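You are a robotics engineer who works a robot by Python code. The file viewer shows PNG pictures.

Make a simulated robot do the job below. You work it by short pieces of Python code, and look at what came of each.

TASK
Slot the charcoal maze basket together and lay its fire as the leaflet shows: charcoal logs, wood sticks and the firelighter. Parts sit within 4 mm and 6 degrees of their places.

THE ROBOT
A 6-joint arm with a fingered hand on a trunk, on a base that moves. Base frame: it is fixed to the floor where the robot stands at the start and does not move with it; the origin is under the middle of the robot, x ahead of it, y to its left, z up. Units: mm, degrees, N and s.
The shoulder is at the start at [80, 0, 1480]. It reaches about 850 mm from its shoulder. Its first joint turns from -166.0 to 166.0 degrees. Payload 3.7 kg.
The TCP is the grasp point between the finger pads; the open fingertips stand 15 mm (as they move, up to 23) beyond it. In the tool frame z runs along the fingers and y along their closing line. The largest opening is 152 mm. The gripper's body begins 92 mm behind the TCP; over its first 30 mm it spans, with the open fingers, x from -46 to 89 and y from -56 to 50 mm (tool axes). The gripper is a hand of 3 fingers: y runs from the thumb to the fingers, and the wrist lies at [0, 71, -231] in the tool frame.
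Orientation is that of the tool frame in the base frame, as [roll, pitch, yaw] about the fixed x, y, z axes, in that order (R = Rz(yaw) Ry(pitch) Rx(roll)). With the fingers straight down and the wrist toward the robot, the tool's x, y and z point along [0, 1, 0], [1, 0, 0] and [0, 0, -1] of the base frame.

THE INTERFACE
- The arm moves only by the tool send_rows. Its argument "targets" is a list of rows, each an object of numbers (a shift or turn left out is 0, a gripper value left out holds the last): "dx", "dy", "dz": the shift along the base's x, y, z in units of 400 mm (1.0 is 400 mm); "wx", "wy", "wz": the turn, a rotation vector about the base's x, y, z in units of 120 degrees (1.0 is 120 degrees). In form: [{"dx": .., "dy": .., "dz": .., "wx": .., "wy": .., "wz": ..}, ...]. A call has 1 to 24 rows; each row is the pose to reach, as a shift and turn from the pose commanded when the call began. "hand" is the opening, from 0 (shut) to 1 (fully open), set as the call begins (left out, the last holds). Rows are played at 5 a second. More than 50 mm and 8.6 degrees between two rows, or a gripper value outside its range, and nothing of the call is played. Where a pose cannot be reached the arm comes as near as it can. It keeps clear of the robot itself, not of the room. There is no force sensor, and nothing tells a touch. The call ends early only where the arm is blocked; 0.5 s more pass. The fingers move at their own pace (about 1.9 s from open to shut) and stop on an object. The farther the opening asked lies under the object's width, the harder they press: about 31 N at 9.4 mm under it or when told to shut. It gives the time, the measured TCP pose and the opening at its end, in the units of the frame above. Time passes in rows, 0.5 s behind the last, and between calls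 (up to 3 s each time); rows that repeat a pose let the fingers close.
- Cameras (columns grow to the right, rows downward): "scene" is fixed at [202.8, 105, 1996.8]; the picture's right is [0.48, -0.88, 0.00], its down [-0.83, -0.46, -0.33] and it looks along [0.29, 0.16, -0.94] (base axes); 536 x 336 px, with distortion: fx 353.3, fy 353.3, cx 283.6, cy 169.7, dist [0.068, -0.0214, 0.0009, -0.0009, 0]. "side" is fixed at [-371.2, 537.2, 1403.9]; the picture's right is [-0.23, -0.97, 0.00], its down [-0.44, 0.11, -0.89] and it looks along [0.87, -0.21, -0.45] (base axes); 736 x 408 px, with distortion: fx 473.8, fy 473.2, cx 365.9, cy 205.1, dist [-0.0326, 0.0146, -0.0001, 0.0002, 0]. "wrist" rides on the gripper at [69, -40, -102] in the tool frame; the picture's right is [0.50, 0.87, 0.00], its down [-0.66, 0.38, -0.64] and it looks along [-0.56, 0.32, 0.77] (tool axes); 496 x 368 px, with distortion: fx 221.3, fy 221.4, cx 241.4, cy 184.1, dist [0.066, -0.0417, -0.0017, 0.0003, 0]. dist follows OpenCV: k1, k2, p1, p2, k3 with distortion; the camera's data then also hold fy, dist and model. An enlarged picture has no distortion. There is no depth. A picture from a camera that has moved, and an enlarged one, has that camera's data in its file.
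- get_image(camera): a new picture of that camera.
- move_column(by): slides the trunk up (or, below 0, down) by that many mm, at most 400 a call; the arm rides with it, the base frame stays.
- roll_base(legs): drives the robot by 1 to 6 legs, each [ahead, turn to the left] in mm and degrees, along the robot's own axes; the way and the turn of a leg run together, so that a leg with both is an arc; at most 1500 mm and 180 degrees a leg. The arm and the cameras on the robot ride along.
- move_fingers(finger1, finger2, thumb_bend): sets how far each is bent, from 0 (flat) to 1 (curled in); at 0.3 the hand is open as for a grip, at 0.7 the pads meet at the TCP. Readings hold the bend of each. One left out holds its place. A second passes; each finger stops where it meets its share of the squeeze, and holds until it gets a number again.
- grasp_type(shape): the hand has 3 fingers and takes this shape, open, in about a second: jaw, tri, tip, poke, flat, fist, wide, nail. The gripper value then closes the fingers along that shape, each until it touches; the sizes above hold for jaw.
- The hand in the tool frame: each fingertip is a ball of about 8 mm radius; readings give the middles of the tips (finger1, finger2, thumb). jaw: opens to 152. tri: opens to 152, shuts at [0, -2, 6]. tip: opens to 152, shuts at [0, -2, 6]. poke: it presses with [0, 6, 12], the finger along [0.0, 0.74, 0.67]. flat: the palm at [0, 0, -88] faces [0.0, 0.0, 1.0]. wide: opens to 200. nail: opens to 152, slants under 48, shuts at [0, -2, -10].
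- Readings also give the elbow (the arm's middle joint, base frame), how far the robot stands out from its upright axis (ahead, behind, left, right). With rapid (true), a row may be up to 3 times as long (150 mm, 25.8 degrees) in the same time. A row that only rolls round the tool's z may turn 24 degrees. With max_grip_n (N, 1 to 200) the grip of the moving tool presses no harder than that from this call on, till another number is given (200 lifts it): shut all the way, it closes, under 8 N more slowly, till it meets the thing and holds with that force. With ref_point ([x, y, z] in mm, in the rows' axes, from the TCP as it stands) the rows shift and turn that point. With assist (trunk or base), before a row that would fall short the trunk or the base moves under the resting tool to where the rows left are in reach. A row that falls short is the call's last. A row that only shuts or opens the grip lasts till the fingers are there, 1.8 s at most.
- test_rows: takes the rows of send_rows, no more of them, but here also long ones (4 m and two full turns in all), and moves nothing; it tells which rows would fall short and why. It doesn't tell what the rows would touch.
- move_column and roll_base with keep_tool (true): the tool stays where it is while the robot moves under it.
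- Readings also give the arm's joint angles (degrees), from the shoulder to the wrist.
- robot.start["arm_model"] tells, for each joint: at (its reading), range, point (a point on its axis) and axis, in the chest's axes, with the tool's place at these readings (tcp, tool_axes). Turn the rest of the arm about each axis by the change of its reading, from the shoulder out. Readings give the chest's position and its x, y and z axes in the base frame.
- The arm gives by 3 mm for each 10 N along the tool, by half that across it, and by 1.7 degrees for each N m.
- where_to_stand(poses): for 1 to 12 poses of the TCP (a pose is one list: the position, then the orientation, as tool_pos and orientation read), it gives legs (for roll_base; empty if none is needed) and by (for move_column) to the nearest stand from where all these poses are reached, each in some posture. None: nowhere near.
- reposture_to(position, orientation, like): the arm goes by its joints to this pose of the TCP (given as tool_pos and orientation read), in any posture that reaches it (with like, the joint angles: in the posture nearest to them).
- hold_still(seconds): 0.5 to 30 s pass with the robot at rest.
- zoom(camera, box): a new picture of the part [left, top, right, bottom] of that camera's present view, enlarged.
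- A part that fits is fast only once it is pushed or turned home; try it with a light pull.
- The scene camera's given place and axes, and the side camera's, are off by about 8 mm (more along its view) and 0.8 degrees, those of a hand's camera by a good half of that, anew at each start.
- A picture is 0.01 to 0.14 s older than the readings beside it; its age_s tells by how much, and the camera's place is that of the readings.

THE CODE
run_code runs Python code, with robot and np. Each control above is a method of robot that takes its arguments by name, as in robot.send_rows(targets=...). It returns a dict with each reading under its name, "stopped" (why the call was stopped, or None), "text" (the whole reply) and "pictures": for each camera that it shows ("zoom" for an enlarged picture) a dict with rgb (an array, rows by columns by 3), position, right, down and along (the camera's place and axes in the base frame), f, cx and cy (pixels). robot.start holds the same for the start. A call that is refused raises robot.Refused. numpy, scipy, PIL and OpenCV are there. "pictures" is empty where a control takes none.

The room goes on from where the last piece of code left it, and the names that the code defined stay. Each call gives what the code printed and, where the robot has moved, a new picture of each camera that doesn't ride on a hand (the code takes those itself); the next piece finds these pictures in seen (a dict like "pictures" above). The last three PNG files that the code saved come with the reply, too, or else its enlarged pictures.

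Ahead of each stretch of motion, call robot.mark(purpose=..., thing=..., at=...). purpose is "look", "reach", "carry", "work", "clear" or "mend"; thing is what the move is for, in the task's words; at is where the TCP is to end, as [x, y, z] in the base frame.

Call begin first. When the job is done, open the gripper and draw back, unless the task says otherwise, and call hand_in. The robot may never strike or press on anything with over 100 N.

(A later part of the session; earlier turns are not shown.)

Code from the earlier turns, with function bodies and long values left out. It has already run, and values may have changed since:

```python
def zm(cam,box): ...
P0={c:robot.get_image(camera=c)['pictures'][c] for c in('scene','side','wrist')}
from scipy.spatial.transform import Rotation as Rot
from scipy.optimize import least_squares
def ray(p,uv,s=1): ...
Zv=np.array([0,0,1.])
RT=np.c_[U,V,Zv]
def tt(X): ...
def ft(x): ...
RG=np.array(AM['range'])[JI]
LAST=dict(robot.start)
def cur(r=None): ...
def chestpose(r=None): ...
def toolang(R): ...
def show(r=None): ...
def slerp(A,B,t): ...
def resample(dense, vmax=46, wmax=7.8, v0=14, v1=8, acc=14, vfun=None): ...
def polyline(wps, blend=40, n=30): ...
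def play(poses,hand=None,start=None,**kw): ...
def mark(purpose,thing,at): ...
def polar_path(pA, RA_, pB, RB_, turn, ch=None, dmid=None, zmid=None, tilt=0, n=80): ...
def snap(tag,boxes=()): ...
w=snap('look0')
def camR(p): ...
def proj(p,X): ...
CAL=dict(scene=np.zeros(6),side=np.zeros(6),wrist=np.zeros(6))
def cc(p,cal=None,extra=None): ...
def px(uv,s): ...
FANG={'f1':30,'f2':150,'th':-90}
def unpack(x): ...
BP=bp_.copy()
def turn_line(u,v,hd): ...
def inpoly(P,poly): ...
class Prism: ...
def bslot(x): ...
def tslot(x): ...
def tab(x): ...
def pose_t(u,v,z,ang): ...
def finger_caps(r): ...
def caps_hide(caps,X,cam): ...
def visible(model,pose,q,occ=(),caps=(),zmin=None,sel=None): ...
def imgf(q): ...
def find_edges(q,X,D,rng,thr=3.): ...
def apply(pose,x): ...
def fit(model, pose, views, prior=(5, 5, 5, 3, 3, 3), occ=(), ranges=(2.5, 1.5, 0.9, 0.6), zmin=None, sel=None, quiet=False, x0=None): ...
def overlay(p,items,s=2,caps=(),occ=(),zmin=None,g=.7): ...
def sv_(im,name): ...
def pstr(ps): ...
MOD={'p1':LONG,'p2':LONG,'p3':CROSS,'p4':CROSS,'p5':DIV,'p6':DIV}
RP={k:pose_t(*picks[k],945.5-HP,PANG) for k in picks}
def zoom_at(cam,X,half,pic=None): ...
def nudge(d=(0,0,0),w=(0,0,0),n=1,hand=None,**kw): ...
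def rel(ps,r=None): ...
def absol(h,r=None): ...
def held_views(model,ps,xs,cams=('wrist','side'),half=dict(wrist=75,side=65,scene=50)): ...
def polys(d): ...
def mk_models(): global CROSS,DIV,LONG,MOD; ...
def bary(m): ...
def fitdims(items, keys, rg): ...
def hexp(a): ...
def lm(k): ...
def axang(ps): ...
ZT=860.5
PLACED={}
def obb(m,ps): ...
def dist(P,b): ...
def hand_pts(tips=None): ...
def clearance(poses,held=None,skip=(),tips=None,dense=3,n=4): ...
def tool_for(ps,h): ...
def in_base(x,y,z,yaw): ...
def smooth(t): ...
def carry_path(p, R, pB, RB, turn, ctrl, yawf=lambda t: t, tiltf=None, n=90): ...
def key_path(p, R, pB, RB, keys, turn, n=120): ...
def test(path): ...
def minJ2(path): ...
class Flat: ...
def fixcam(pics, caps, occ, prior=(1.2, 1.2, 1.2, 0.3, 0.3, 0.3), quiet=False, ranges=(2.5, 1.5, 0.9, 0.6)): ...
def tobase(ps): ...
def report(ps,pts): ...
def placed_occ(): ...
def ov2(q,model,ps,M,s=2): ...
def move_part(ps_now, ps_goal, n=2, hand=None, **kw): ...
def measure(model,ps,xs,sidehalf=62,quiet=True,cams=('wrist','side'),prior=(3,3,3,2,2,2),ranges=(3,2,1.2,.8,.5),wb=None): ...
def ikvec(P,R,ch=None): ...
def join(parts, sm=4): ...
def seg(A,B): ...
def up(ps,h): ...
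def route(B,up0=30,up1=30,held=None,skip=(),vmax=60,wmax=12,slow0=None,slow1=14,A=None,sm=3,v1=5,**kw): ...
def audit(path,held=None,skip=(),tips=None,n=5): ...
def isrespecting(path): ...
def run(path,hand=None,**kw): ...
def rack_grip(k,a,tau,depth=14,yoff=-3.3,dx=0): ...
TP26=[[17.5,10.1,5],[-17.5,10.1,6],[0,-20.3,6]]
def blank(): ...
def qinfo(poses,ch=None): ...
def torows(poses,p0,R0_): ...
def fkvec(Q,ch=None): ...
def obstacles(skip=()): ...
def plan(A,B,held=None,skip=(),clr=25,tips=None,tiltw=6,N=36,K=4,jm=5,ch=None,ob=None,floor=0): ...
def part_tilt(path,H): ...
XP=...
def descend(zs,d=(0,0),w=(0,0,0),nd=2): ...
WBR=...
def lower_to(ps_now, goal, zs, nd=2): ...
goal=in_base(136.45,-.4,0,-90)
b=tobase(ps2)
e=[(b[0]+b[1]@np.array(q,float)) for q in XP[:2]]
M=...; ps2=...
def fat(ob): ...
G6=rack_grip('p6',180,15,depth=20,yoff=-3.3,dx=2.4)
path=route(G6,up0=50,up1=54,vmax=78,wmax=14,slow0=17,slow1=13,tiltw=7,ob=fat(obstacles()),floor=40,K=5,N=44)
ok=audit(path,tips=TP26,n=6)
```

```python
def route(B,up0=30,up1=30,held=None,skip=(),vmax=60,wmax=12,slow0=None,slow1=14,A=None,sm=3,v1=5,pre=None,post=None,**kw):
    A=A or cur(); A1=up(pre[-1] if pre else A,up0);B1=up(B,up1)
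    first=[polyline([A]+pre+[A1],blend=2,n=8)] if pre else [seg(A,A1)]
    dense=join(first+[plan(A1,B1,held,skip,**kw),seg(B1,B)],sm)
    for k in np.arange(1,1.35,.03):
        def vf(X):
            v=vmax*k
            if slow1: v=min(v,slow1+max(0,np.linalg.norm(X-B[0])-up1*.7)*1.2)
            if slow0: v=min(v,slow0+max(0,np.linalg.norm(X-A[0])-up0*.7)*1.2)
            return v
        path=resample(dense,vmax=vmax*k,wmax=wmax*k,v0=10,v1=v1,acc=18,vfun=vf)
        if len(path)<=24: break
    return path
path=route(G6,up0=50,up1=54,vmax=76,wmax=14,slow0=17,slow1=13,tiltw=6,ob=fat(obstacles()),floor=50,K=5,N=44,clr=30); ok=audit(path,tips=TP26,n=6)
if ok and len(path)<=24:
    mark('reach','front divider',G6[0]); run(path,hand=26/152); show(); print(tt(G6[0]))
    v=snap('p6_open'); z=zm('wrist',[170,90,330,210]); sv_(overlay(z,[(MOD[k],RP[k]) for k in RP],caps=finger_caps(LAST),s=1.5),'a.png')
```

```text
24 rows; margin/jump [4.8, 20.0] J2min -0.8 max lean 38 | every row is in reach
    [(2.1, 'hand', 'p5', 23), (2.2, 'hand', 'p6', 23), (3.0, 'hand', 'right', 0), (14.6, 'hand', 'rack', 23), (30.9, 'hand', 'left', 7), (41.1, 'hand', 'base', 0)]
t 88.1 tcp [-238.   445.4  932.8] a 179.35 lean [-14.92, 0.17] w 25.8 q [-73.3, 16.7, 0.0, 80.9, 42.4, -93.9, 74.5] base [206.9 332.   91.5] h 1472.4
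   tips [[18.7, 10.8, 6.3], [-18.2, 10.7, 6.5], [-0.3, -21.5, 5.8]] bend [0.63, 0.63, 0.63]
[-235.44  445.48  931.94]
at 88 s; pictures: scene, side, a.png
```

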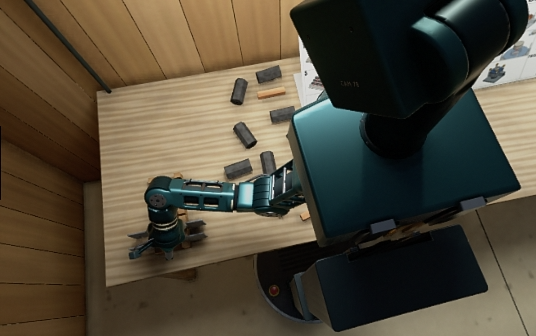

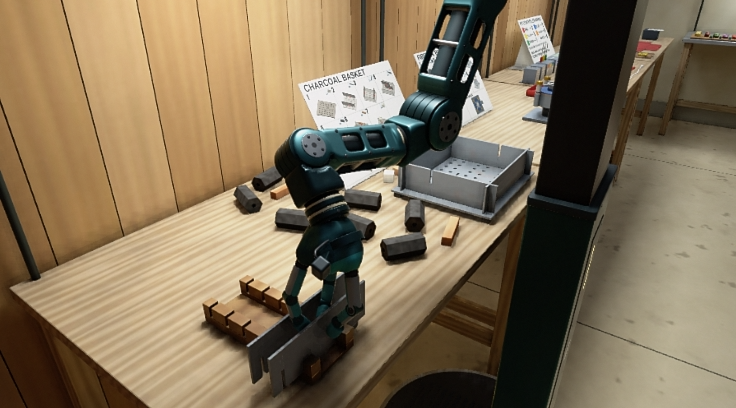

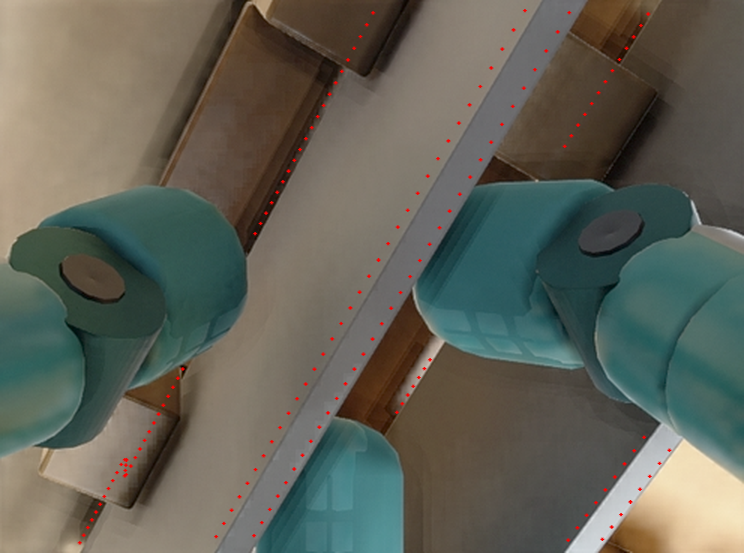

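```python
nudge(hand=0); show()
HELD=rel(RP['p6']); ps0=RP.pop('p6'); print(HELD[0])
Bt=tool_for(in_base(50.5,-37,86,180),HELD)
path=route(Bt,up0=58,up1=16,held=(DIV,HELD),vmax=54,wmax=10,slow0=14,slow1=16,clr=32,jm=5,N=45,K=5,floor=25,tiltw=14,sm=4)
ok=audit(path,(DIV,HELD),n=8); print(part_tilt(path,HELD)); print([tt(p).round().tolist()+[round(toolang(R))] for p,R in path])
```

```text
t 89.4 tcp [-238.1  445.5  933.1] a 179.35 lean [-15.02, 0.17] w 6.7 q [-73.3, 16.7, 0.0, 81.0, 42.4, -93.8, 74.5] base [206.4 333.1  91.5] h 1472.0
   tips [[6.3, 4.7, 5.8], [-8.7, 4.9, 6.3], [0.3, -13.9, 5.7]] bend [0.7, 0.69, 0.67]
[-13.57  -2.9   54.81]
28 rows; margin/jump [4.6, 16.2] J2min -15.4 max lean 19 | every row is in reach
    [(-15.8, 'part', 'rack', 0), (-4.0, 'part', 'leaflet', 16), (6.4, 'hand', 'p5', 0), (10.7, 'part', 'table', 0), (16.2, 'part', 'right', 27), (22.2, 'hand', 'rack', 0), (27.9, 'part', 'p5', 4), (32.9, 'part', 'LE', 9)]
[0, 0, 0, 1, 2, 2, 1, 0, 1, 1, 2, 4, 4, 4, 4, 4, 3, 3, 3, 3, 2, 2, 2, 1, 0, 0, 0, 0]
[[-238.0, 445.0, 947.0, 179], [-238.0, 445.0, 961.0, 179], [-238.0, 445.0, 975.0, 179], [-230.0, 444.0, 1002.0, 178], [-202.0, 469.0, 1042.0, 172], [-192.0, 539.0, 1050.0, 162], [-174.0, 609.0, 1046.0, 153], [-142.0, 672.0, 1036.0, 145], [-91.0, 718.0, 1019.0, 136], [-32.0, 699.0, 999.0, 130], [-8.0, 633.0, 1007.0, 130], [18.0, 579.0, 1040.0, 127], [48.0, 623.0, 1050.0, 114], [89.0, 680.0, 1047.0, 102], [144.0, 726.0, 1045.0, 90], [208.0, 757.0, 1044.0, 78], [279.0, 771.0, 1045.0, 67], [350.0, 767.0, 1046.0, 57], [418.0, 746.0, 1049.0, 46], [479.0, 708.0, 1052.0, 35], [527.0, 656.0, 1055.0, 24], [559.0, 592.0, 1057.0, 13], [566.0, 521.0, 1060.0, 1], [539.0, 457.0, 1065.0, -10], [481.0, 436.0, 1070.0, -14], [496.0, 465.0, 1051.0, -5], [513.0, 481.0, 1035.0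, -1], [515.0, 484.0, 1023.0, 0]]
at 89 s; pictures: scene, side
```

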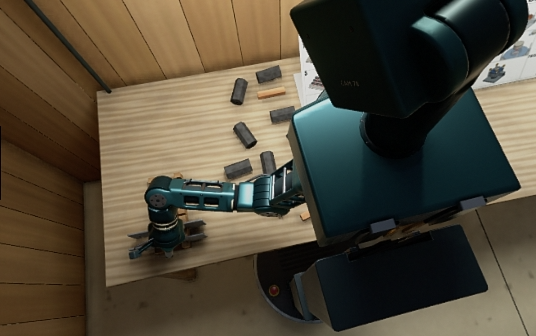

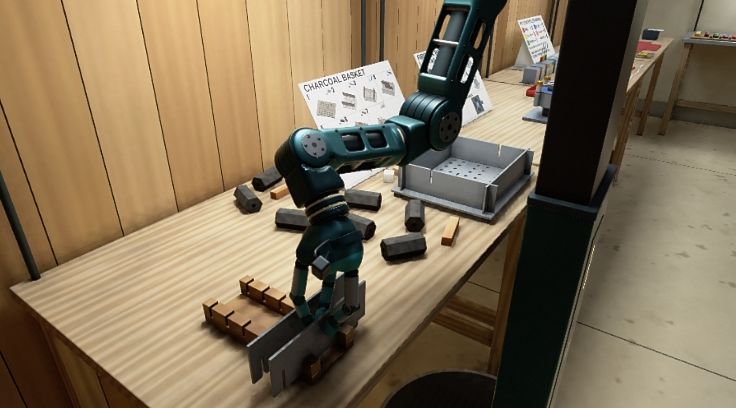

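```python
_obst3=obstacles
def obstacles(skip=()):
    o=_obst3(skip); c,R,h=o['leaflet']; o['leaflet']=(c+R[:,1]*120,R,h+np.array([0,120,0.])); return o
def plan(A,B,held=None,skip=(),clr=25,tips=None,tiltw=6,N=36,K=4,jm=5,ch=None,ob=None,floor=0,j2=-18):
    ob=dict(ob or obstacles(skip)); ob['table']=(ft([140,705,ZT-300+floor]),RT,np.array([900,355,300.]))
    keys=list(ob); C=np.array([ob[k][0] for k in keys]);RB_=np.array([ob[k][1] for k in keys]);Hf=np.array([ob[k][2] for k in keys])
    Pt,Rr=hand_pts(tips); ii=np.r_[np.arange(0,54,3),17,35,53,54,55,56,57]; Pt=Pt[ii];Rr=Rr[ii]
    if held:
        m,h=held; lo=np.array([m.poly[:,0].min(),-m.t/2,m.poly[:,1].min()]);hi=np.array([m.poly[:,0].max(),m.t/2,m.poly[:,1].max()])
        g=[np.linspace(lo[i],hi[i],max(2,int((hi[i]-lo[i])/24)+1)) if hi[i]-lo[i]>6 else [0] for i in range(3)]; g[2]=[lo[2],hi[2]]
        Q=np.array(np.meshgrid(*g)).reshape(3,-1).T; Pt=np.r_[Pt,h[0]+Q@h[1].T];Rr=np.r_[Rr,np.zeros(len(Q))]
    qa=ikvec(A[0][None],A[1][None],ch)[0][0];qb=ikvec(B[0][None],B[1][None],ch)[0][0]
    Pe,Re=fkvec(np.array([qa,qb]),ch); ea,eb=A[0]-Pe[0],B[0]-Pe[1]; upA,upB=A[1].T@Zv,B[1].T@Zv
    def gen(x,t):
        Q=qa+np.outer(t,qb-qa)+np.sin(np.pi*np.outer(t,np.arange(1,K+1)))@x.reshape(K,6); P,R=fkvec(Q,ch)
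        return P+np.outer(1-t,ea)+np.outer(t,eb),R,Q
    def dists(P,R):
        W=(P[:,None]+Pt@R.transpose(0,2,1)).reshape(-1,3); d=np.abs((W[None]-C[:,None])@RB_)-Hf[:,None]
        d=np.sqrt((np.maximum(d,0)**2).sum(2))+np.minimum(d.max(2),0)
        return (d.reshape(len(C),len(P),-1)-Rr).min(2).T
    t=np.linspace(0,1,N); P,R,Ql=gen(np.zeros(6*K),t); d0=dists(P,R); Ls=np.linalg.norm(np.diff(P,axis=0),axis=1).sum()
    keep=d0.min(0)<220; C,RB_,Hf=C[keep],RB_[keep],Hf[keep]; d0=d0[:,keep]; one=np.ones(keep.sum())
    need=np.minimum(clr,np.minimum(d0[0]+np.outer(t,one)*Ls*.12,d0[-1]+np.outer(1-t,one)*Ls*.12))
    lo=RG[:,0]+jm;hi=RG[:,1]-jm;lo[1]=j2;hi[2]=143;lo[2]=32; T_=t[:,None]*25;T2=(1-t[:,None])*25
    lo=np.minimum(lo,np.minimum(qa+T_,qb+T2));hi=np.maximum(hi,np.maximum(qa-T_,qb-T2)); upr=np.outer(1-t,upA)+np.outer(t,upB)
    def rs(x):
        P,R,Q=gen(x,t); dR=(R[1:]-R[:-1]).reshape(N-1,9)*40; f=np.sqrt(N/36)
        return np.r_[np.diff(P,axis=0).ravel()*.12*f,np.diff(P,2,axis=0).ravel()*.4*f**3,dR.ravel()*.5*f,((R[:,2,:]-upr)*57).ravel()*.04*tiltw/f,np.diff(Q,axis=0).ravel()*.15*f,
          (np.maximum(lo-Q,0)+np.maximum(Q-hi,0)).ravel()*6,np.maximum(need-dists(P,R),0).ravel()*1.5]
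    S=np.sin(np.pi*np.outer(t,np.arange(1,K+1))); seeds=[]
    if qa[5]*qb[5]>0:
        # seed: straight line lifted a little and kept off the shoulder
        c,Rc=ch or chestpose(); sh=c+Rc@np.array([80,0,0.]); est=-(qb[0]-qa[0])-(qb[5]-qa[5]); Rd=B[1]@A[1].T
        turn=np.degrees(np.arctan2(Rd[1,0]-Rd[0,1],Rd[0,0]+Rd[1,1])); turn+=360*np.round((est-turn)/360)
        pp=polar_path(A[0],A[1],B[0],B[1],turn,ch=(c,Rc),n=N); P=np.array([a for a,_ in pp]); R=np.array([b for _,b in pp])
        e=P-sh;e[:,2]=0;d=np.linalg.norm(e,axis=1); dl=np.linalg.norm((A[0]+np.outer(t,B[0]-A[0])-sh)[:,:2],axis=1); dn=np.maximum(dl,np.minimum(d,285))
        P=P+e*((dn-d)/d)[:,None]+np.outer(np.sin(np.pi*t)*min(40,Ls*.08),Zv); Q,_=ikvec(P,R,ch)
        seeds.append(np.linalg.lstsq(S,Q-Ql,rcond=None)[0].ravel())
    else:
        x=np.zeros((K,6)); x[0,1]=6; x[0,2]=-5; seeds.append(x.ravel())
    s=min([least_squares(rs,x,x_scale=3,max_nfev=50,ftol=1e-4) for x in seeds],key=lambda s:s.cost)
    P,R,Q=gen(s.x,np.linspace(0,1,90)); out=list(zip(P,R)); out[0]=A;out[-1]=B; return out
path=route(Bt,up0=75,up1=16,held=(DIV,HELD),vmax=54,wmax=10,slow0=16,slow1=16,clr=32,jm=4,N=45,K=4,floor=25,tiltw=14,sm=4)
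ok=audit(path,(DIV,HELD),n=9); print(part_tilt(path,HELD)); print([tt(p).round().tolist()+[round(toolang(R))] for p,R in path])
```

```text
24 rows; margin/jump [3.8, 12.4] J2min -7.9 max lean 23 | every row is in reach
    [(-15.4, 'part', 'rack', 0), (-1.3, 'part', 'p5', 4), (6.5, 'hand', 'p5', 0), (11.1, 'part', 'table', 0), (16.2, 'part', 'right', 23), (22.7, 'hand', 'rack', 0), (31.1, 'part', 'LE', 7), (33.3, 'part', 'back', 17), (33.9, 'part', 'left', 17)]
[0, 0, 0, 0, 4, 8, 10, 10, 9, 6, 3, 1, 4, 5, 3, 1, 2, 2, 2, 3, 3, 1, 0, 0]
[[-238.0, 445.0, 948.0, 179], [-238.0, 445.0, 964.0, 179], [-238.0, 446.0, 980.0, 179], [-237.0, 448.0, 1000.0, 179], [-219.0, 484.0, 1002.0, 180], [-182.0, 534.0, 996.0, 179], [-135.0, 580.0, 997.0, 173], [-83.0, 616.0, 1004.0, 162], [-41.0, 637.0, 1013.0, 149], [-5.0, 650.0, 1022.0, 136], [28.0, 658.0, 1030.0, 123], [59.0, 663.0, 1039.0, 111], [90.0, 668.0, 1046.0, 98], [131.0, 677.0, 1052.0, 86], [194.0, 690.0, 1050.0, 76], [260.0, 692.0, 1047.0, 69], [321.0, 673.0, 1048.0, 58], [361.0, 648.0, 1051.0, 46], [394.0, 620.0, 1054.0, 33], [428.0, 588.0, 1055.0, 21], [468.0, 546.0, 1050.0, 9], [498.0, 509.0, 1044.0, 3], [513.0, 487.0, 1035.0, 1], [515.0, 484.0, 1023.0, 0]]
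at 89 s; pictures: scene, side
```

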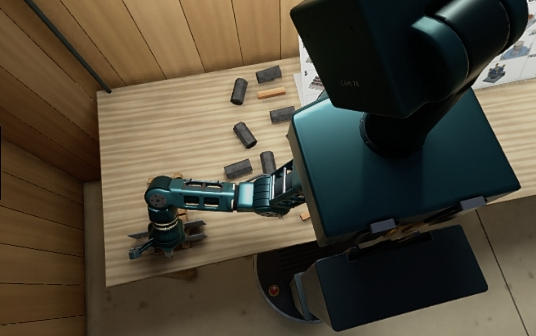

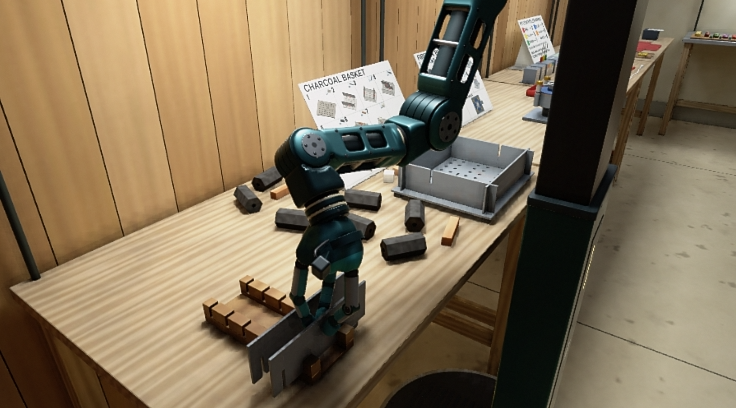

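```python
print(qinfo([up(cur(),100)]))
def thick(ob,keys,t=14):
    ob=dict(ob)
    for k in keys:
        if k in ob: c,R,h=ob[k]; ob[k]=(c-Zv*30,R,np.array([h[0],t,h[2]+30]))
    return ob
path=route(Bt,up0=100,up1=16,held=(DIV,HELD),vmax=54,wmax=10,slow0=18,slow1=16,clr=30,jm=3,N=60,K=4,floor=25,tiltw=14,sm=3,ob=thick(obstacles(),['p5','left','back']))
ok=audit(path,(DIV,HELD),n=9); print(part_tilt(path,HELD)); print([tt(p).round().tolist()+[round(toolang(R))] for p,R in path])
```

```text
m  6.4 J2  19.6 J6 -108.6 J7   88.9 D 450
24 rows; margin/jump [3.0, 15.0] J2min -17.9 max lean 16 | every row is in reach
    [(-15.0, 'part', 'rack', 0), (6.6, 'hand', 'p5', 0), (11.5, 'part', 'table', 0), (16.2, 'part', 'right', 23), (23.0, 'hand', 'rack', 0), (35.4, 'part', 'p5', 4), (36.8, 'part', 'left', 18), (40.3, 'part', 'back', 16), (59.5, 'hand', 'table', 0)]
[0, 0, 0, 0, 0, 0, 0, 0, 0, 0, 0, 0, 0, 0, 0, 0, 0, 0, 0, 0, 0, 0, 0, 0]
[[-238.0, 445.0, 949.0, 179], [-238.0, 445.0, 967.0, 179], [-238.0, 445.0, 984.0, 179], [-238.0, 445.0, 1002.0, 179], [-234.0, 447.0, 1033.0, 178], [-186.0, 469.0, 1052.0, 168], [-137.0, 493.0, 1062.0, 158], [-88.0, 522.0, 1063.0, 148], [-40.0, 550.0, 1059.0, 138], [6.0, 576.0, 1052.0, 127], [51.0, 597.0, 1045.0, 117], [93.0, 614.0, 1038.0, 107], [135.0, 627.0, 1034.0, 96], [177.0, 636.0, 1034.0, 86], [219.0, 641.0, 1036.0, 75], [261.0, 639.0, 1041.0, 65], [302.0, 631.0, 1046.0, 54], [342.0, 617.0, 1051.0, 44], [382.0, 597.0, 1054.0, 34], [422.0, 571.0, 1054.0, 23], [464.0, 538.0, 1049.0, 13], [497.0, 506.0, 1043.0, 5], [514.0, 486.0, 1035.0, 1], [515.0, 484.0, 1023.0, 0]]
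at 89 s; pictures: scene, side
```

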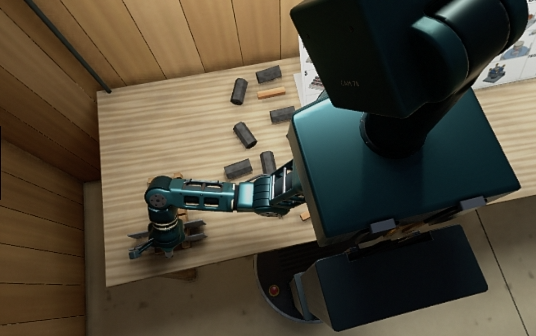

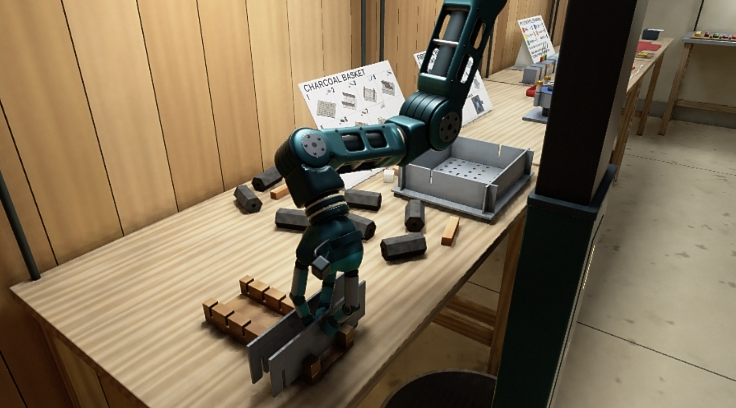

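```python
mark('carry','front divider',Bt[0]-Zv*86); run(path); show()
DP=[(70.5,0,-10),(-86,0,0),(-86,0,35)]
WBD=[[200,0,370,126],[40,0,210,126],[10,110,180,236],[120,170,290,296],[130,230,300,356],[300,40,470,166]]
ps=absol(HELD); ps2,M=measure(DIV,ps,(-60,60),quiet=False,wb=WBD,ranges=(6,4,2.5,1.2,.8,.5),prior=(3,3,6,2,2,2)); report(ps2,DP); print(rel(ps2)[0])
sv_(overlay(M['v']['full'],[(DIV,ps2)],caps=M['caps'],s=1.5),'a.png');sv_(ov2(M['sz'][1],DIV,ps2,M,1.5),'b.png')
```

```text
t 94.7 tcp [ 516.7  483.8 1021.1] a -0.25 lean [14.73, 0.04] w 5.6 q [91.6, -3.6, 0.0, 127.0, 41.5, -103.9, 102.2] base [208.3 332.2  91.5] h 1472.9
   tips [[5.6, 2.6, 4.8], [-3.7, 3.2, 4.3], [-0.1, -11.1, 5.4]] bend [0.71, 0.71, 0.67]
fit d [ 0.26 -2.55 -0.62 -0.19 -0.06 -0.05] sd [0.03 0.03 0.11 0.07 0.06 0.02] n/mad [(47, 0.05), (170, 0.05), (109, 0.05), (19, 0.08), (3, 0.15)]
fit d [ 0.13 -0.13 -0.   -0.    0.   -0.02] sd [0.18 0.09 0.08 0.01 0.01 0.04] n/mad [(79, 0.07), (211, 0.07)]
fit d [ 6.29  2.86 -7.95  3.59 -5.9   0.55] sd [0.09 0.04 0.07 0.05 0.04 0.02] n/mad [(98, 0.12), (8, 0.22), (83, 0.06), (37, 0.04), (8, 0.11), (152, 0.06), (154, 0.07)]
in base: o [ 57.79 -33.97  76.64] yaw -179.97 pitch -5.61 lean -3.60 | pts [[-11.4, -33.37, 59.83], [143.38, -33.92, 85.04], [139.97, -36.13, 119.81]]
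[-9.55 -5.77 64.11]
at 95 s; pictures: scene, side, a.png, b.png
```

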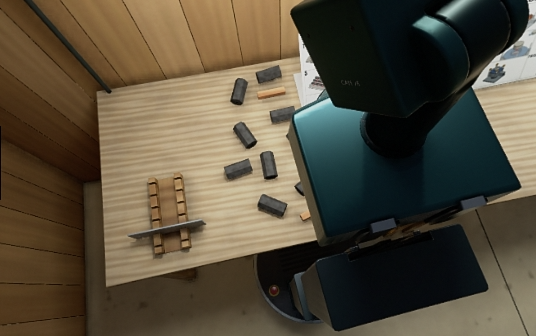

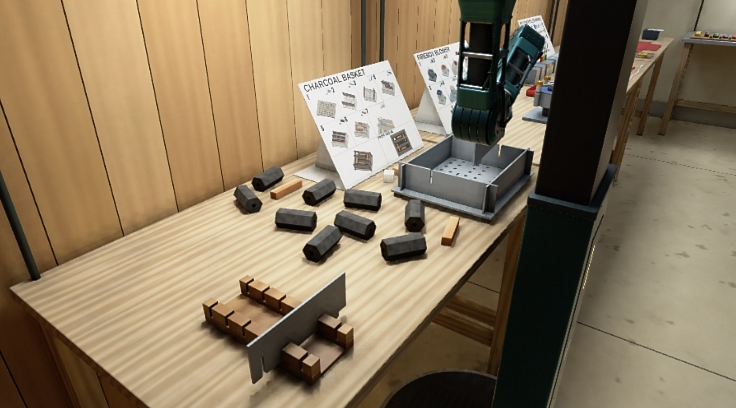

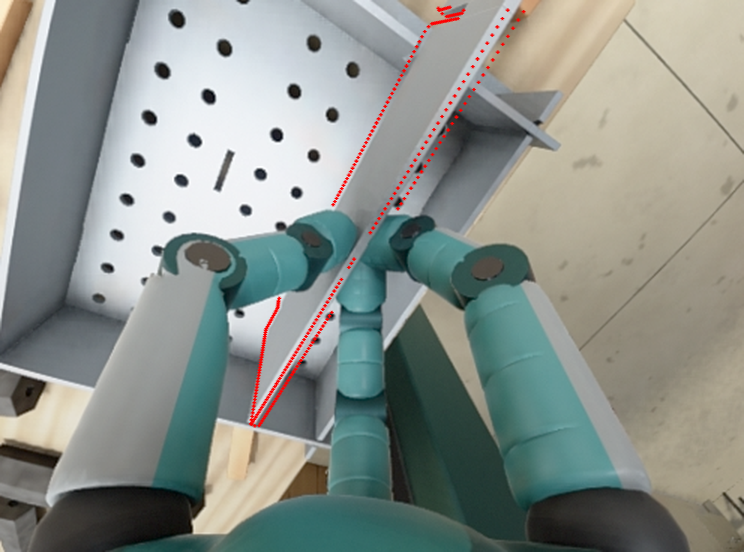

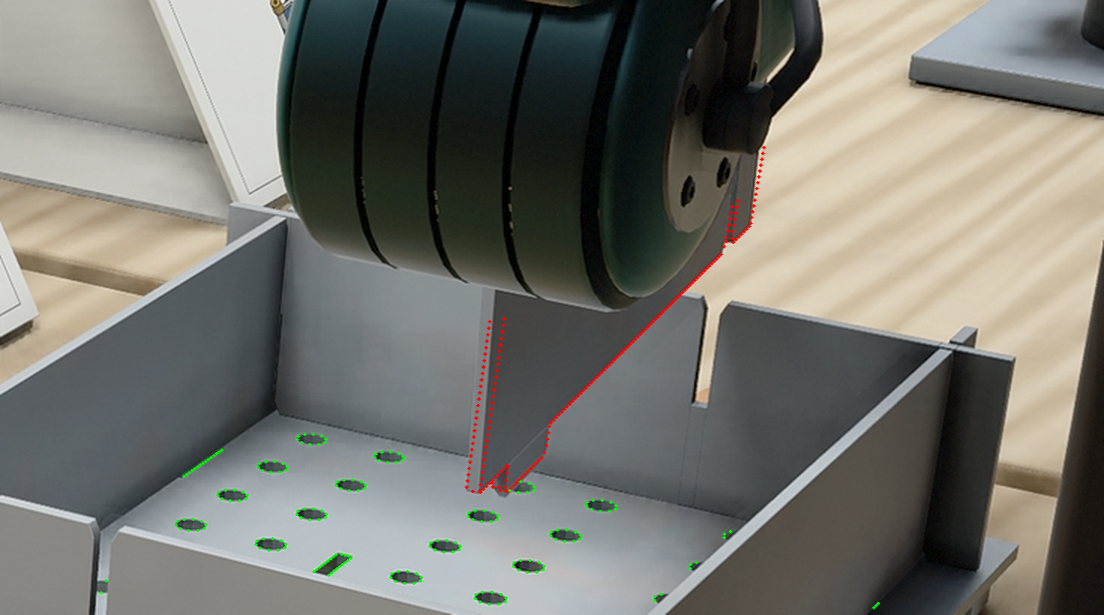

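```python
def score(model,ps,views,occ):
    good=tot=0
    for p,caps,sg in views:
        q=cc(p); i=visible(model,ps,q,occ,caps,BP[2]+.3)
        if len(i)<2: continue
        X=ps[0]+model.P[i]@ps[1].T; k=q['f']/np.median((X-q['position'])@q['along']); e,n,ok=find_edges(q,X,model.D[i]@ps[1].T,max(1.5,.6*k))
        r_=np.abs(((proj(q,X)-e)*n).sum(1))/k; good+=(ok&(r_<.35)).sum(); tot+=len(i)
    return good/max(tot,1),tot
def about(ps,pt,w):
    c=ps[0]+ps[1]@np.array(pt,float); dR=Rot.from_rotvec(ps[1]@np.radians(w)).as_matrix(); return c+dR@(ps[0]-c),dR@ps[1]
def multifit(model,ps,views,pitches=(0,3,6,-3),dzs=(0,-6),leans=(0,)):
    best=None
    for a in pitches:
        for dz in dzs:
          for l in leans:
            s0=about(ps,(0,0,52),(l,a,0)); s0=(s0[0]+Zv*dz,s0[1])
            f=fit(model,s0,views,prior=(4,3,6,2,3,2),occ=placed_occ(),ranges=(4,2.5,1.5,.9,.5),zmin=BP[2]+.3,quiet=True); sc=score(model,f,views,placed_occ())
            if best is None or sc[0]>best[0][0]: best=(sc,f)
            if sc[0]>.85: print('score',sc); return f
    print('score',best[0]); return best[1]
print(score(DIV,ps2,M['views'],placed_occ()))
ps2=multifit(DIV,ps,M['views'],pitches=(6,4,8),dzs=(-6,-10,-2)); report(ps2,DP); print(rel(ps2)[0])
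sv_(ov2(M['wz'][0],DIV,ps2,M,1.5),'a.png');sv_(ov2(M['sz'][1],DIV,ps2,M,1.5),'b.png');sv_(ov2(M['wz'][3],DIV,ps2,M,1.5),'c.png')
```

```text
(np.float64(0.5780856423173804), 794)
score (np.float64(0.967948717948718), 780)
in base: o [ 57.65 -34.02  76.56] yaw 180.00 pitch -5.66 lean -0.40 | pts [[-11.52, -33.95, 59.65], [143.24, -34.03, 85.04], [139.78, -34.27, 119.87]]
[-9.7  -5.71 64.16]
at 95 s; pictures: a.png, b.png, c.png
```

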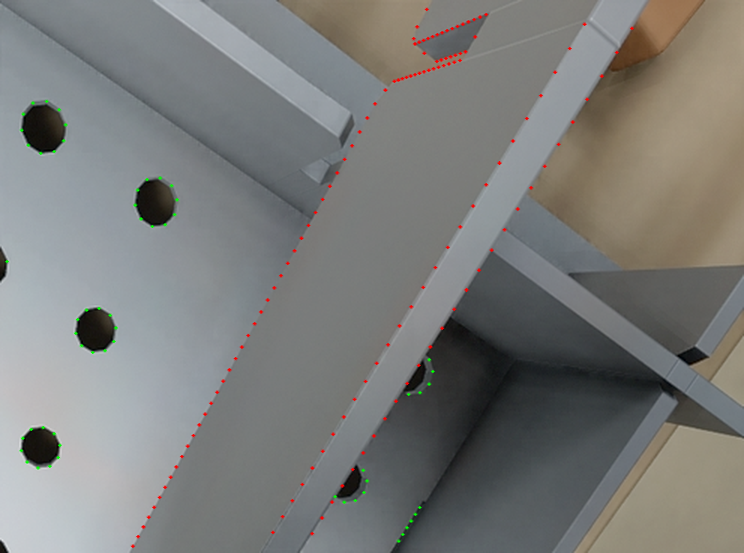

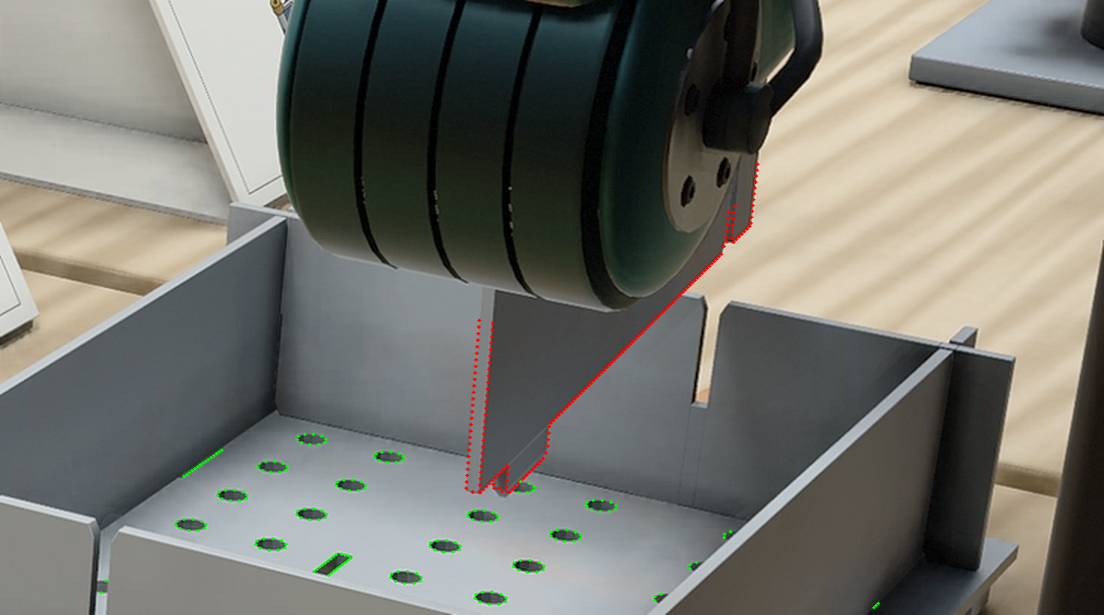

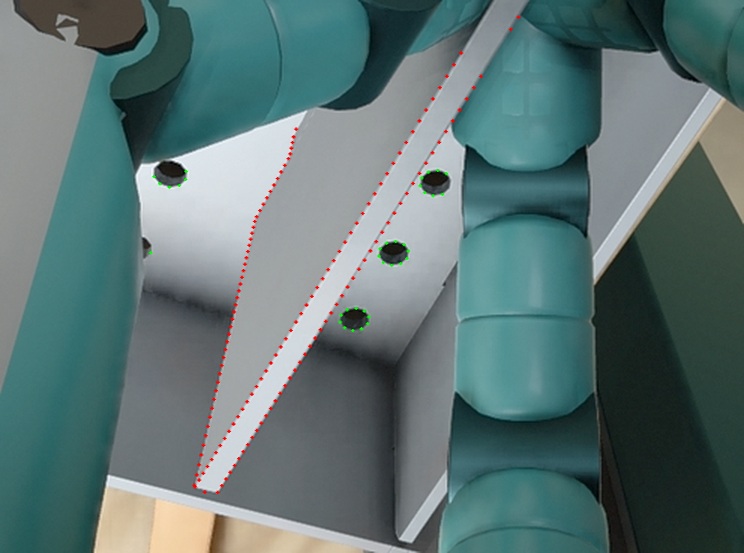

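```python
goal=in_base(50.7,-36.9,0,180)
print(qinfo([tool_for((goal[0]+Zv*z,goal[1]),rel(ps2)) for z in(77,38,0)]))
lower_to(ps2,goal,[77,77,75,68,58,48,41,38],nd=3); show()
def remeasure(model,ps,wb,xs=(-60,60),pts=DP):
    ps2,M=measure(model,ps,xs,wb=wb,ranges=(3,2,1.2,.8,.5),prior=(3,3,4,1.5,2,2)); sc=score(model,ps2,M['views'],placed_occ())
    if sc[0]<.85: ps2=multifit(model,ps,M['views'],pitches=(0,2,-2,4),dzs=(0,-5,4))
    else: print('score',round(float(sc[0]),2))
    report(ps2,pts); print('   in hand',rel(ps2)[0].round(1)); return ps2,M
ps2,M=remeasure(DIV,(goal[0]+Zv*38,goal[1]),WBD)
sv_(ov2(M['wz'][0],DIV,ps2,M,1.5),'a.png');sv_(ov2(M['sz'][1],DIV,ps2,M,1.5),'b.png')
```

```text
m  6.2 J2  -3.8 J6 -108.8 J7  106.6 D 405
t 96.6 tcp [517.3 481.9 984.6] a -0.15 lean [9.36, -0.52] w 5.6 q [91.5, -2.1, 0.0, 118.0, 40.8, -102.5, 100.7] base [208.3 332.   91.5] h 1472.9
   tips [[5.6, 2.6, 4.8], [-3.7, 3.2, 4.3], [-0.1, -11.1, 5.4]] bend [0.71, 0.71, 0.67]
score 0.92
in base: o [ 51.27 -35.75  39.5 ] yaw -179.97 pitch -0.05 lean 0.08 | pts [[-19.22, -35.81, 29.44], [137.27, -35.7, 39.59], [137.23, -35.65, 74.59]]
   in hand [-10.4  -6.4  64.2]
at 97 s; pictures: scene, side, a.png, b.png
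```

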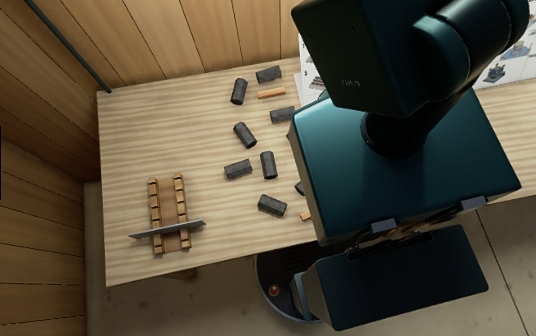

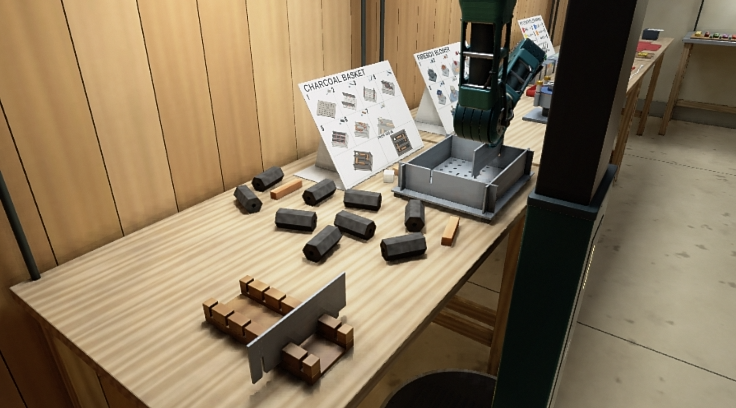

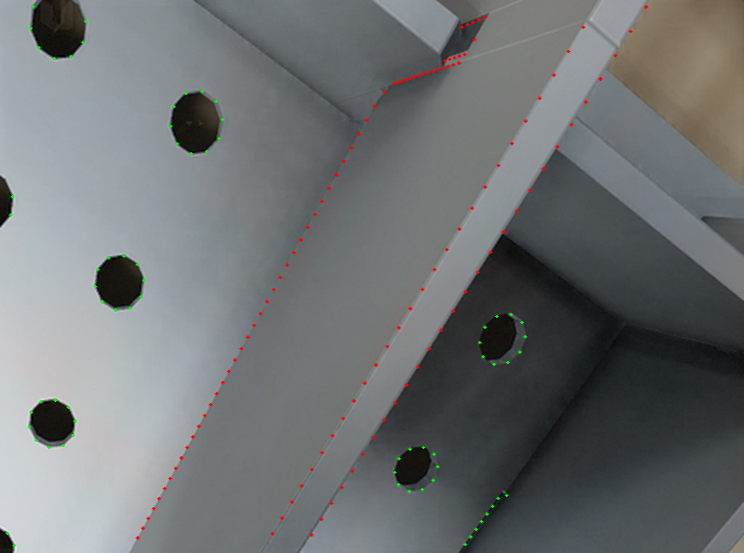

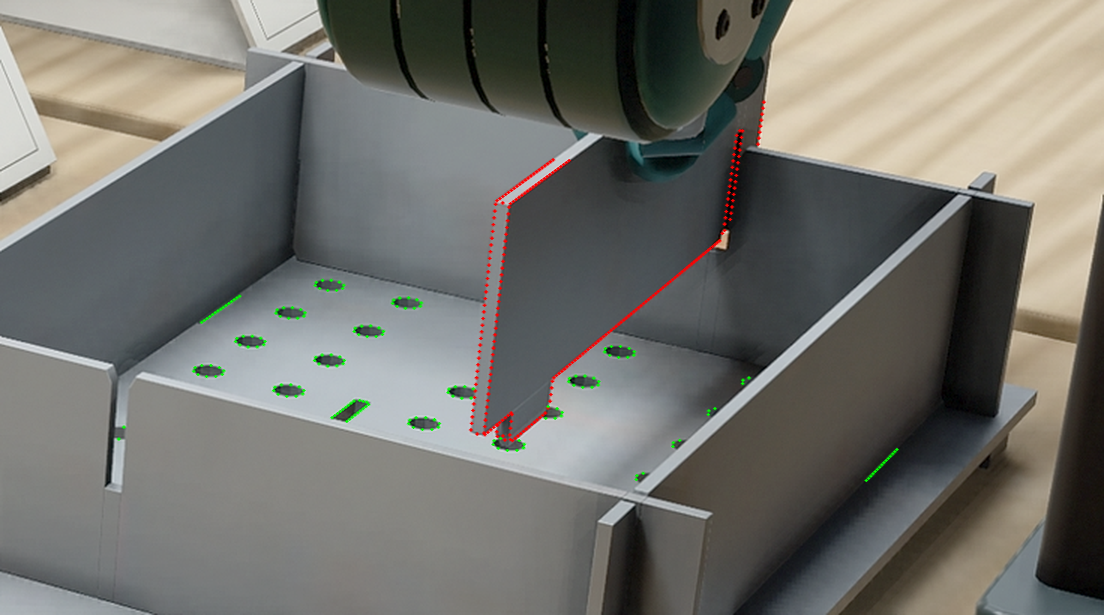

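```python
goal=in_base(50.6,-36.9,0,180)
lower_to(ps2,goal,[37,34,30,24,18,14,12],nd=1)
ps2,M=remeasure(DIV,(goal[0]+Zv*12,goal[1]),WBD)
sv_(ov2(M['wz'][3],DIV,ps2,M,1.5),'a.png');sv_(ov2(M['sz'][1],DIV,ps2,M,1.5),'b.png')
```

```text
score 0.98
in base: o [ 51.29 -37.41  11.83] yaw -179.84 pitch -0.14 lean 0.07 | pts [[-19.19, -37.62, 1.66], [137.29, -37.17, 12.04], [137.2, -37.13, 47.04]]
   in hand [-8.8 -6.6 63.3]
at 98 s; pictures: scene, side, a.png, b.png
```

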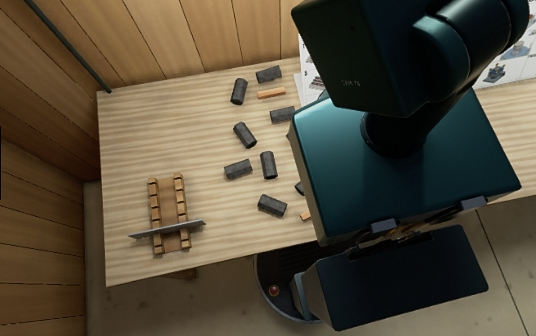

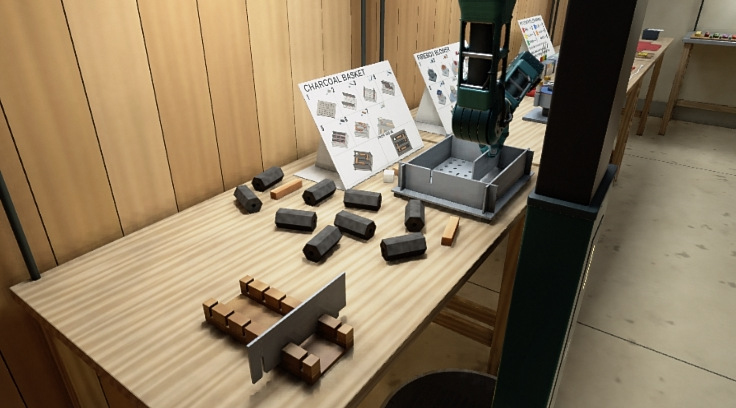

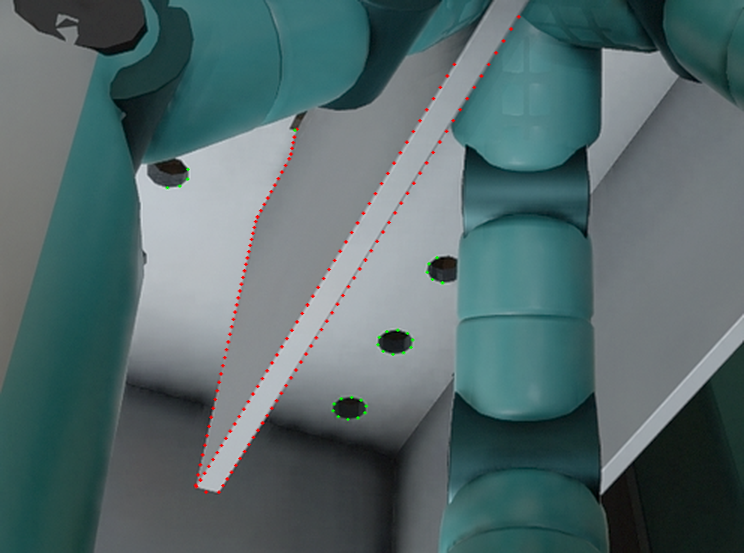

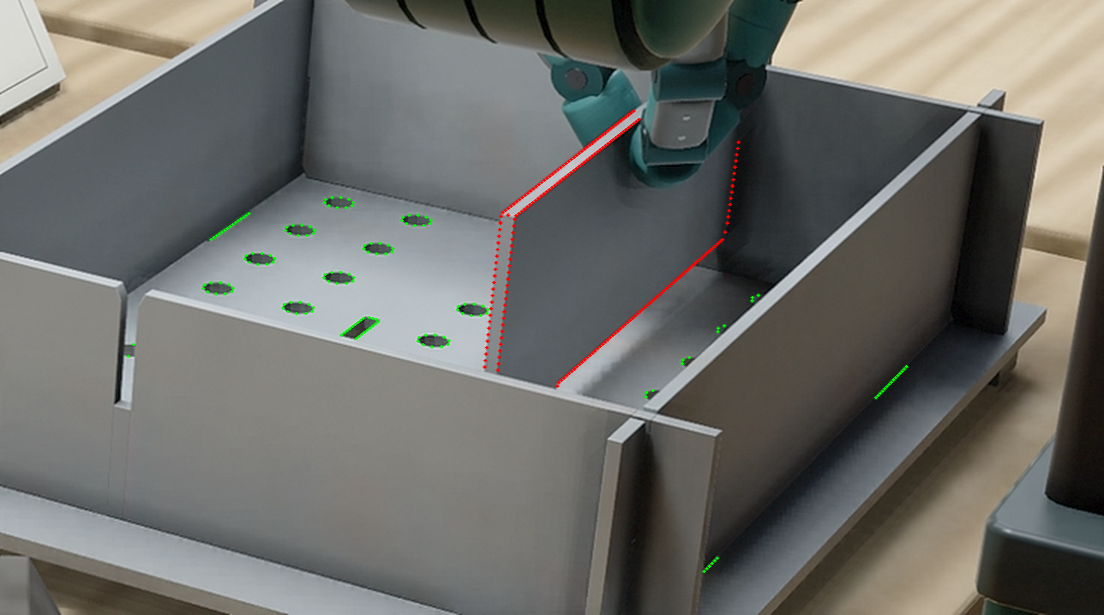

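```python
goal=in_base(50.6,-37,0,180)
lower_to(ps2,goal,[11.5,9.5,7],nd=1)
ps2,M=remeasure(DIV,(goal[0]+Zv*7,goal[1]),WBD)
b=tobase(ps2); tabz=(b[0]+b[1]@np.array(DP[0]))[2]
if tabz<-1.2:
    lower_to(ps2,goal,[4,1,-1],nd=2)
    ps2,M=remeasure(DIV,goal,WBD)
sv_(ov2(M['wz'][3],DIV,ps2,M,1.5),'a.png');sv_(ov2(M['sz'][1],DIV,ps2,M,1.5),'b.png')
```

```text
score 0.97
in base: o [ 50.5  -36.66   6.61] yaw 179.96 pitch -0.42 lean 0.12 | pts [[-19.92, -36.63, -3.91], [136.5, -36.72, 7.24], [136.24, -36.65, 42.24]]
   in hand [-10.4  -6.9  63.6]
score 0.97
in base: o [ 51.14 -37.38   0.3 ] yaw -179.93 pitch -0.04 lean 0.18 | pts [[-19.35, -37.49, -9.75], [137.14, -37.28, 0.35], [137.12, -37.16, 35.35]]
   in hand [-8.6 -5.8 63.6]
at 100 s; pictures: scene, side, a.png, b.png
```

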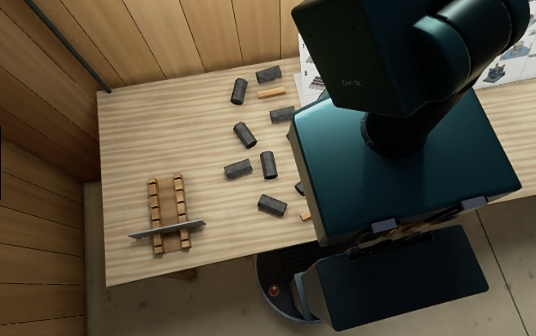

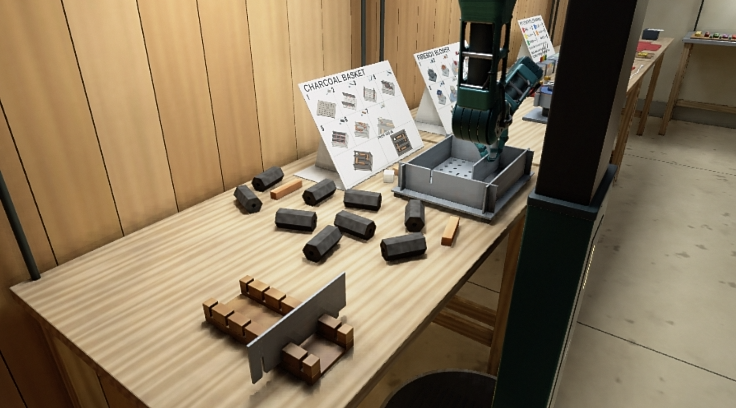

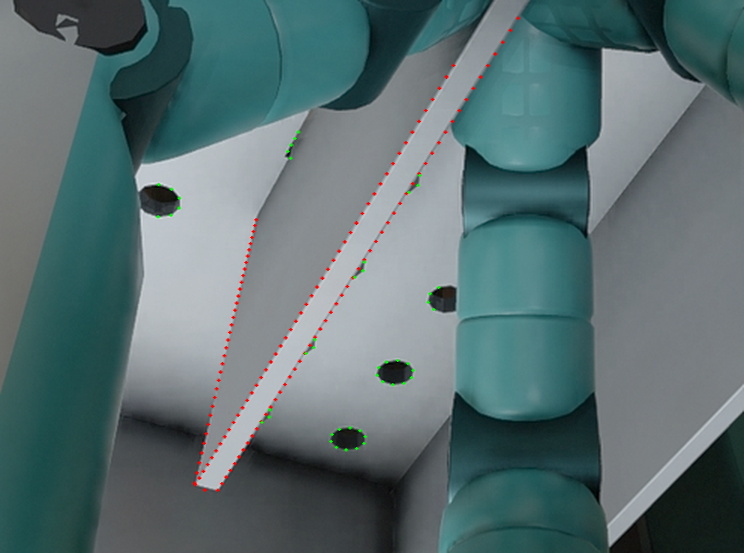

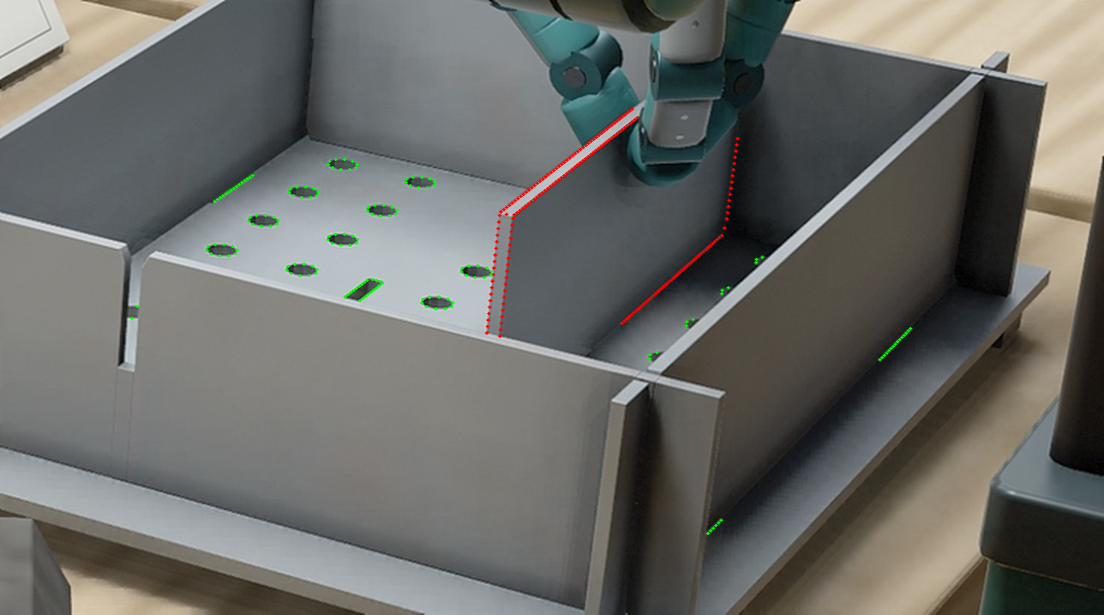

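```python
mark('clear','front divider',cur()[0]+Zv*50); nudge(hand=28/152)
ps2,M=remeasure(DIV,goal,WBD); PLACED['dfront']=(DIV,in_base(50.8,-37.2,0,180)); blank()
def cap_rz(pic,r,uv,f,h):
    pt,Rt=cur(r); q=cc(pic); Rc=camR(q); Rl=np.array([[0.5012,0.8653,0.001],[-0.6618,0.3841,-0.6438],[-0.5575,0.322,0.7652]]).T
    d=CAL['wrist']; o=np.array([69.5,-41.1,-103.1])+Rl@d[:3]; Rl=Rl@Rot.from_rotvec(np.radians(d[3:])).as_matrix()
    dd=Rl@(Rc.T@ray(q,uv)[1]); a=np.radians(FANG[f]); n=np.array([-np.sin(a),np.cos(a),0]);e=np.array([np.cos(a),np.sin(a),0])
    L=o+dd*(h-o@n)/(dd@n); return np.array([L@e,L[2]]).round(1)
for nm,pic,r,pts in [('r84',P0['wrist'],robot.start,[(88,312),(131,193),(876,322),(828,201)]),('r21',w['full'],w['r'],[(224,327),(375,298),(726,338),(607,278)])]:
    print(nm,[cap_rz(pic,r,px(uv,2),f,h).tolist() for uv,f,h in zip(pts,('th','th','f1','f1'),(9.2,9.2,-9.2,-9.2))])
```

```text
score 0.99
in base: o [ 51.21 -37.39   0.09] yaw -179.93 pitch -0.00 lean 0.09 | pts [[-19.29, -37.49, -9.92], [137.21, -37.29, 0.1], [137.2, -37.23, 35.1]]
   in hand [-9.3 -6.6 62.2]
r84 [[70.5, -49.6], [81.8, -18.0], [69.7, -50.0], [80.5, -17.3]]
r21 [[55.5, -42.2], [34.4, -14.9], [52.6, -42.2], [39.0, -8.9]]
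at 102 s; pictures: scene, side, a.png
```

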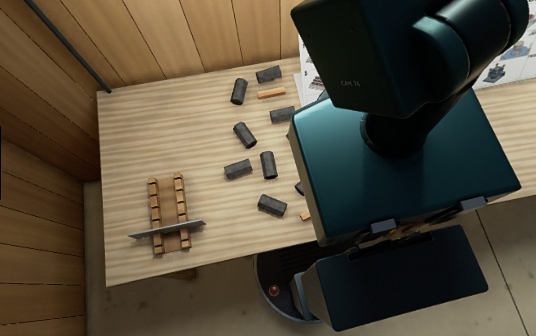

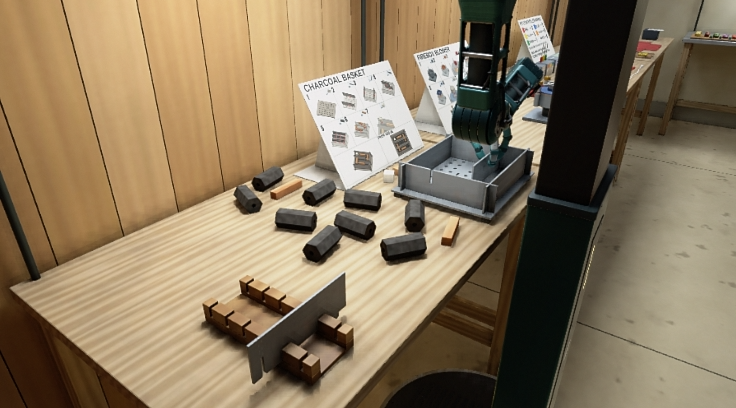

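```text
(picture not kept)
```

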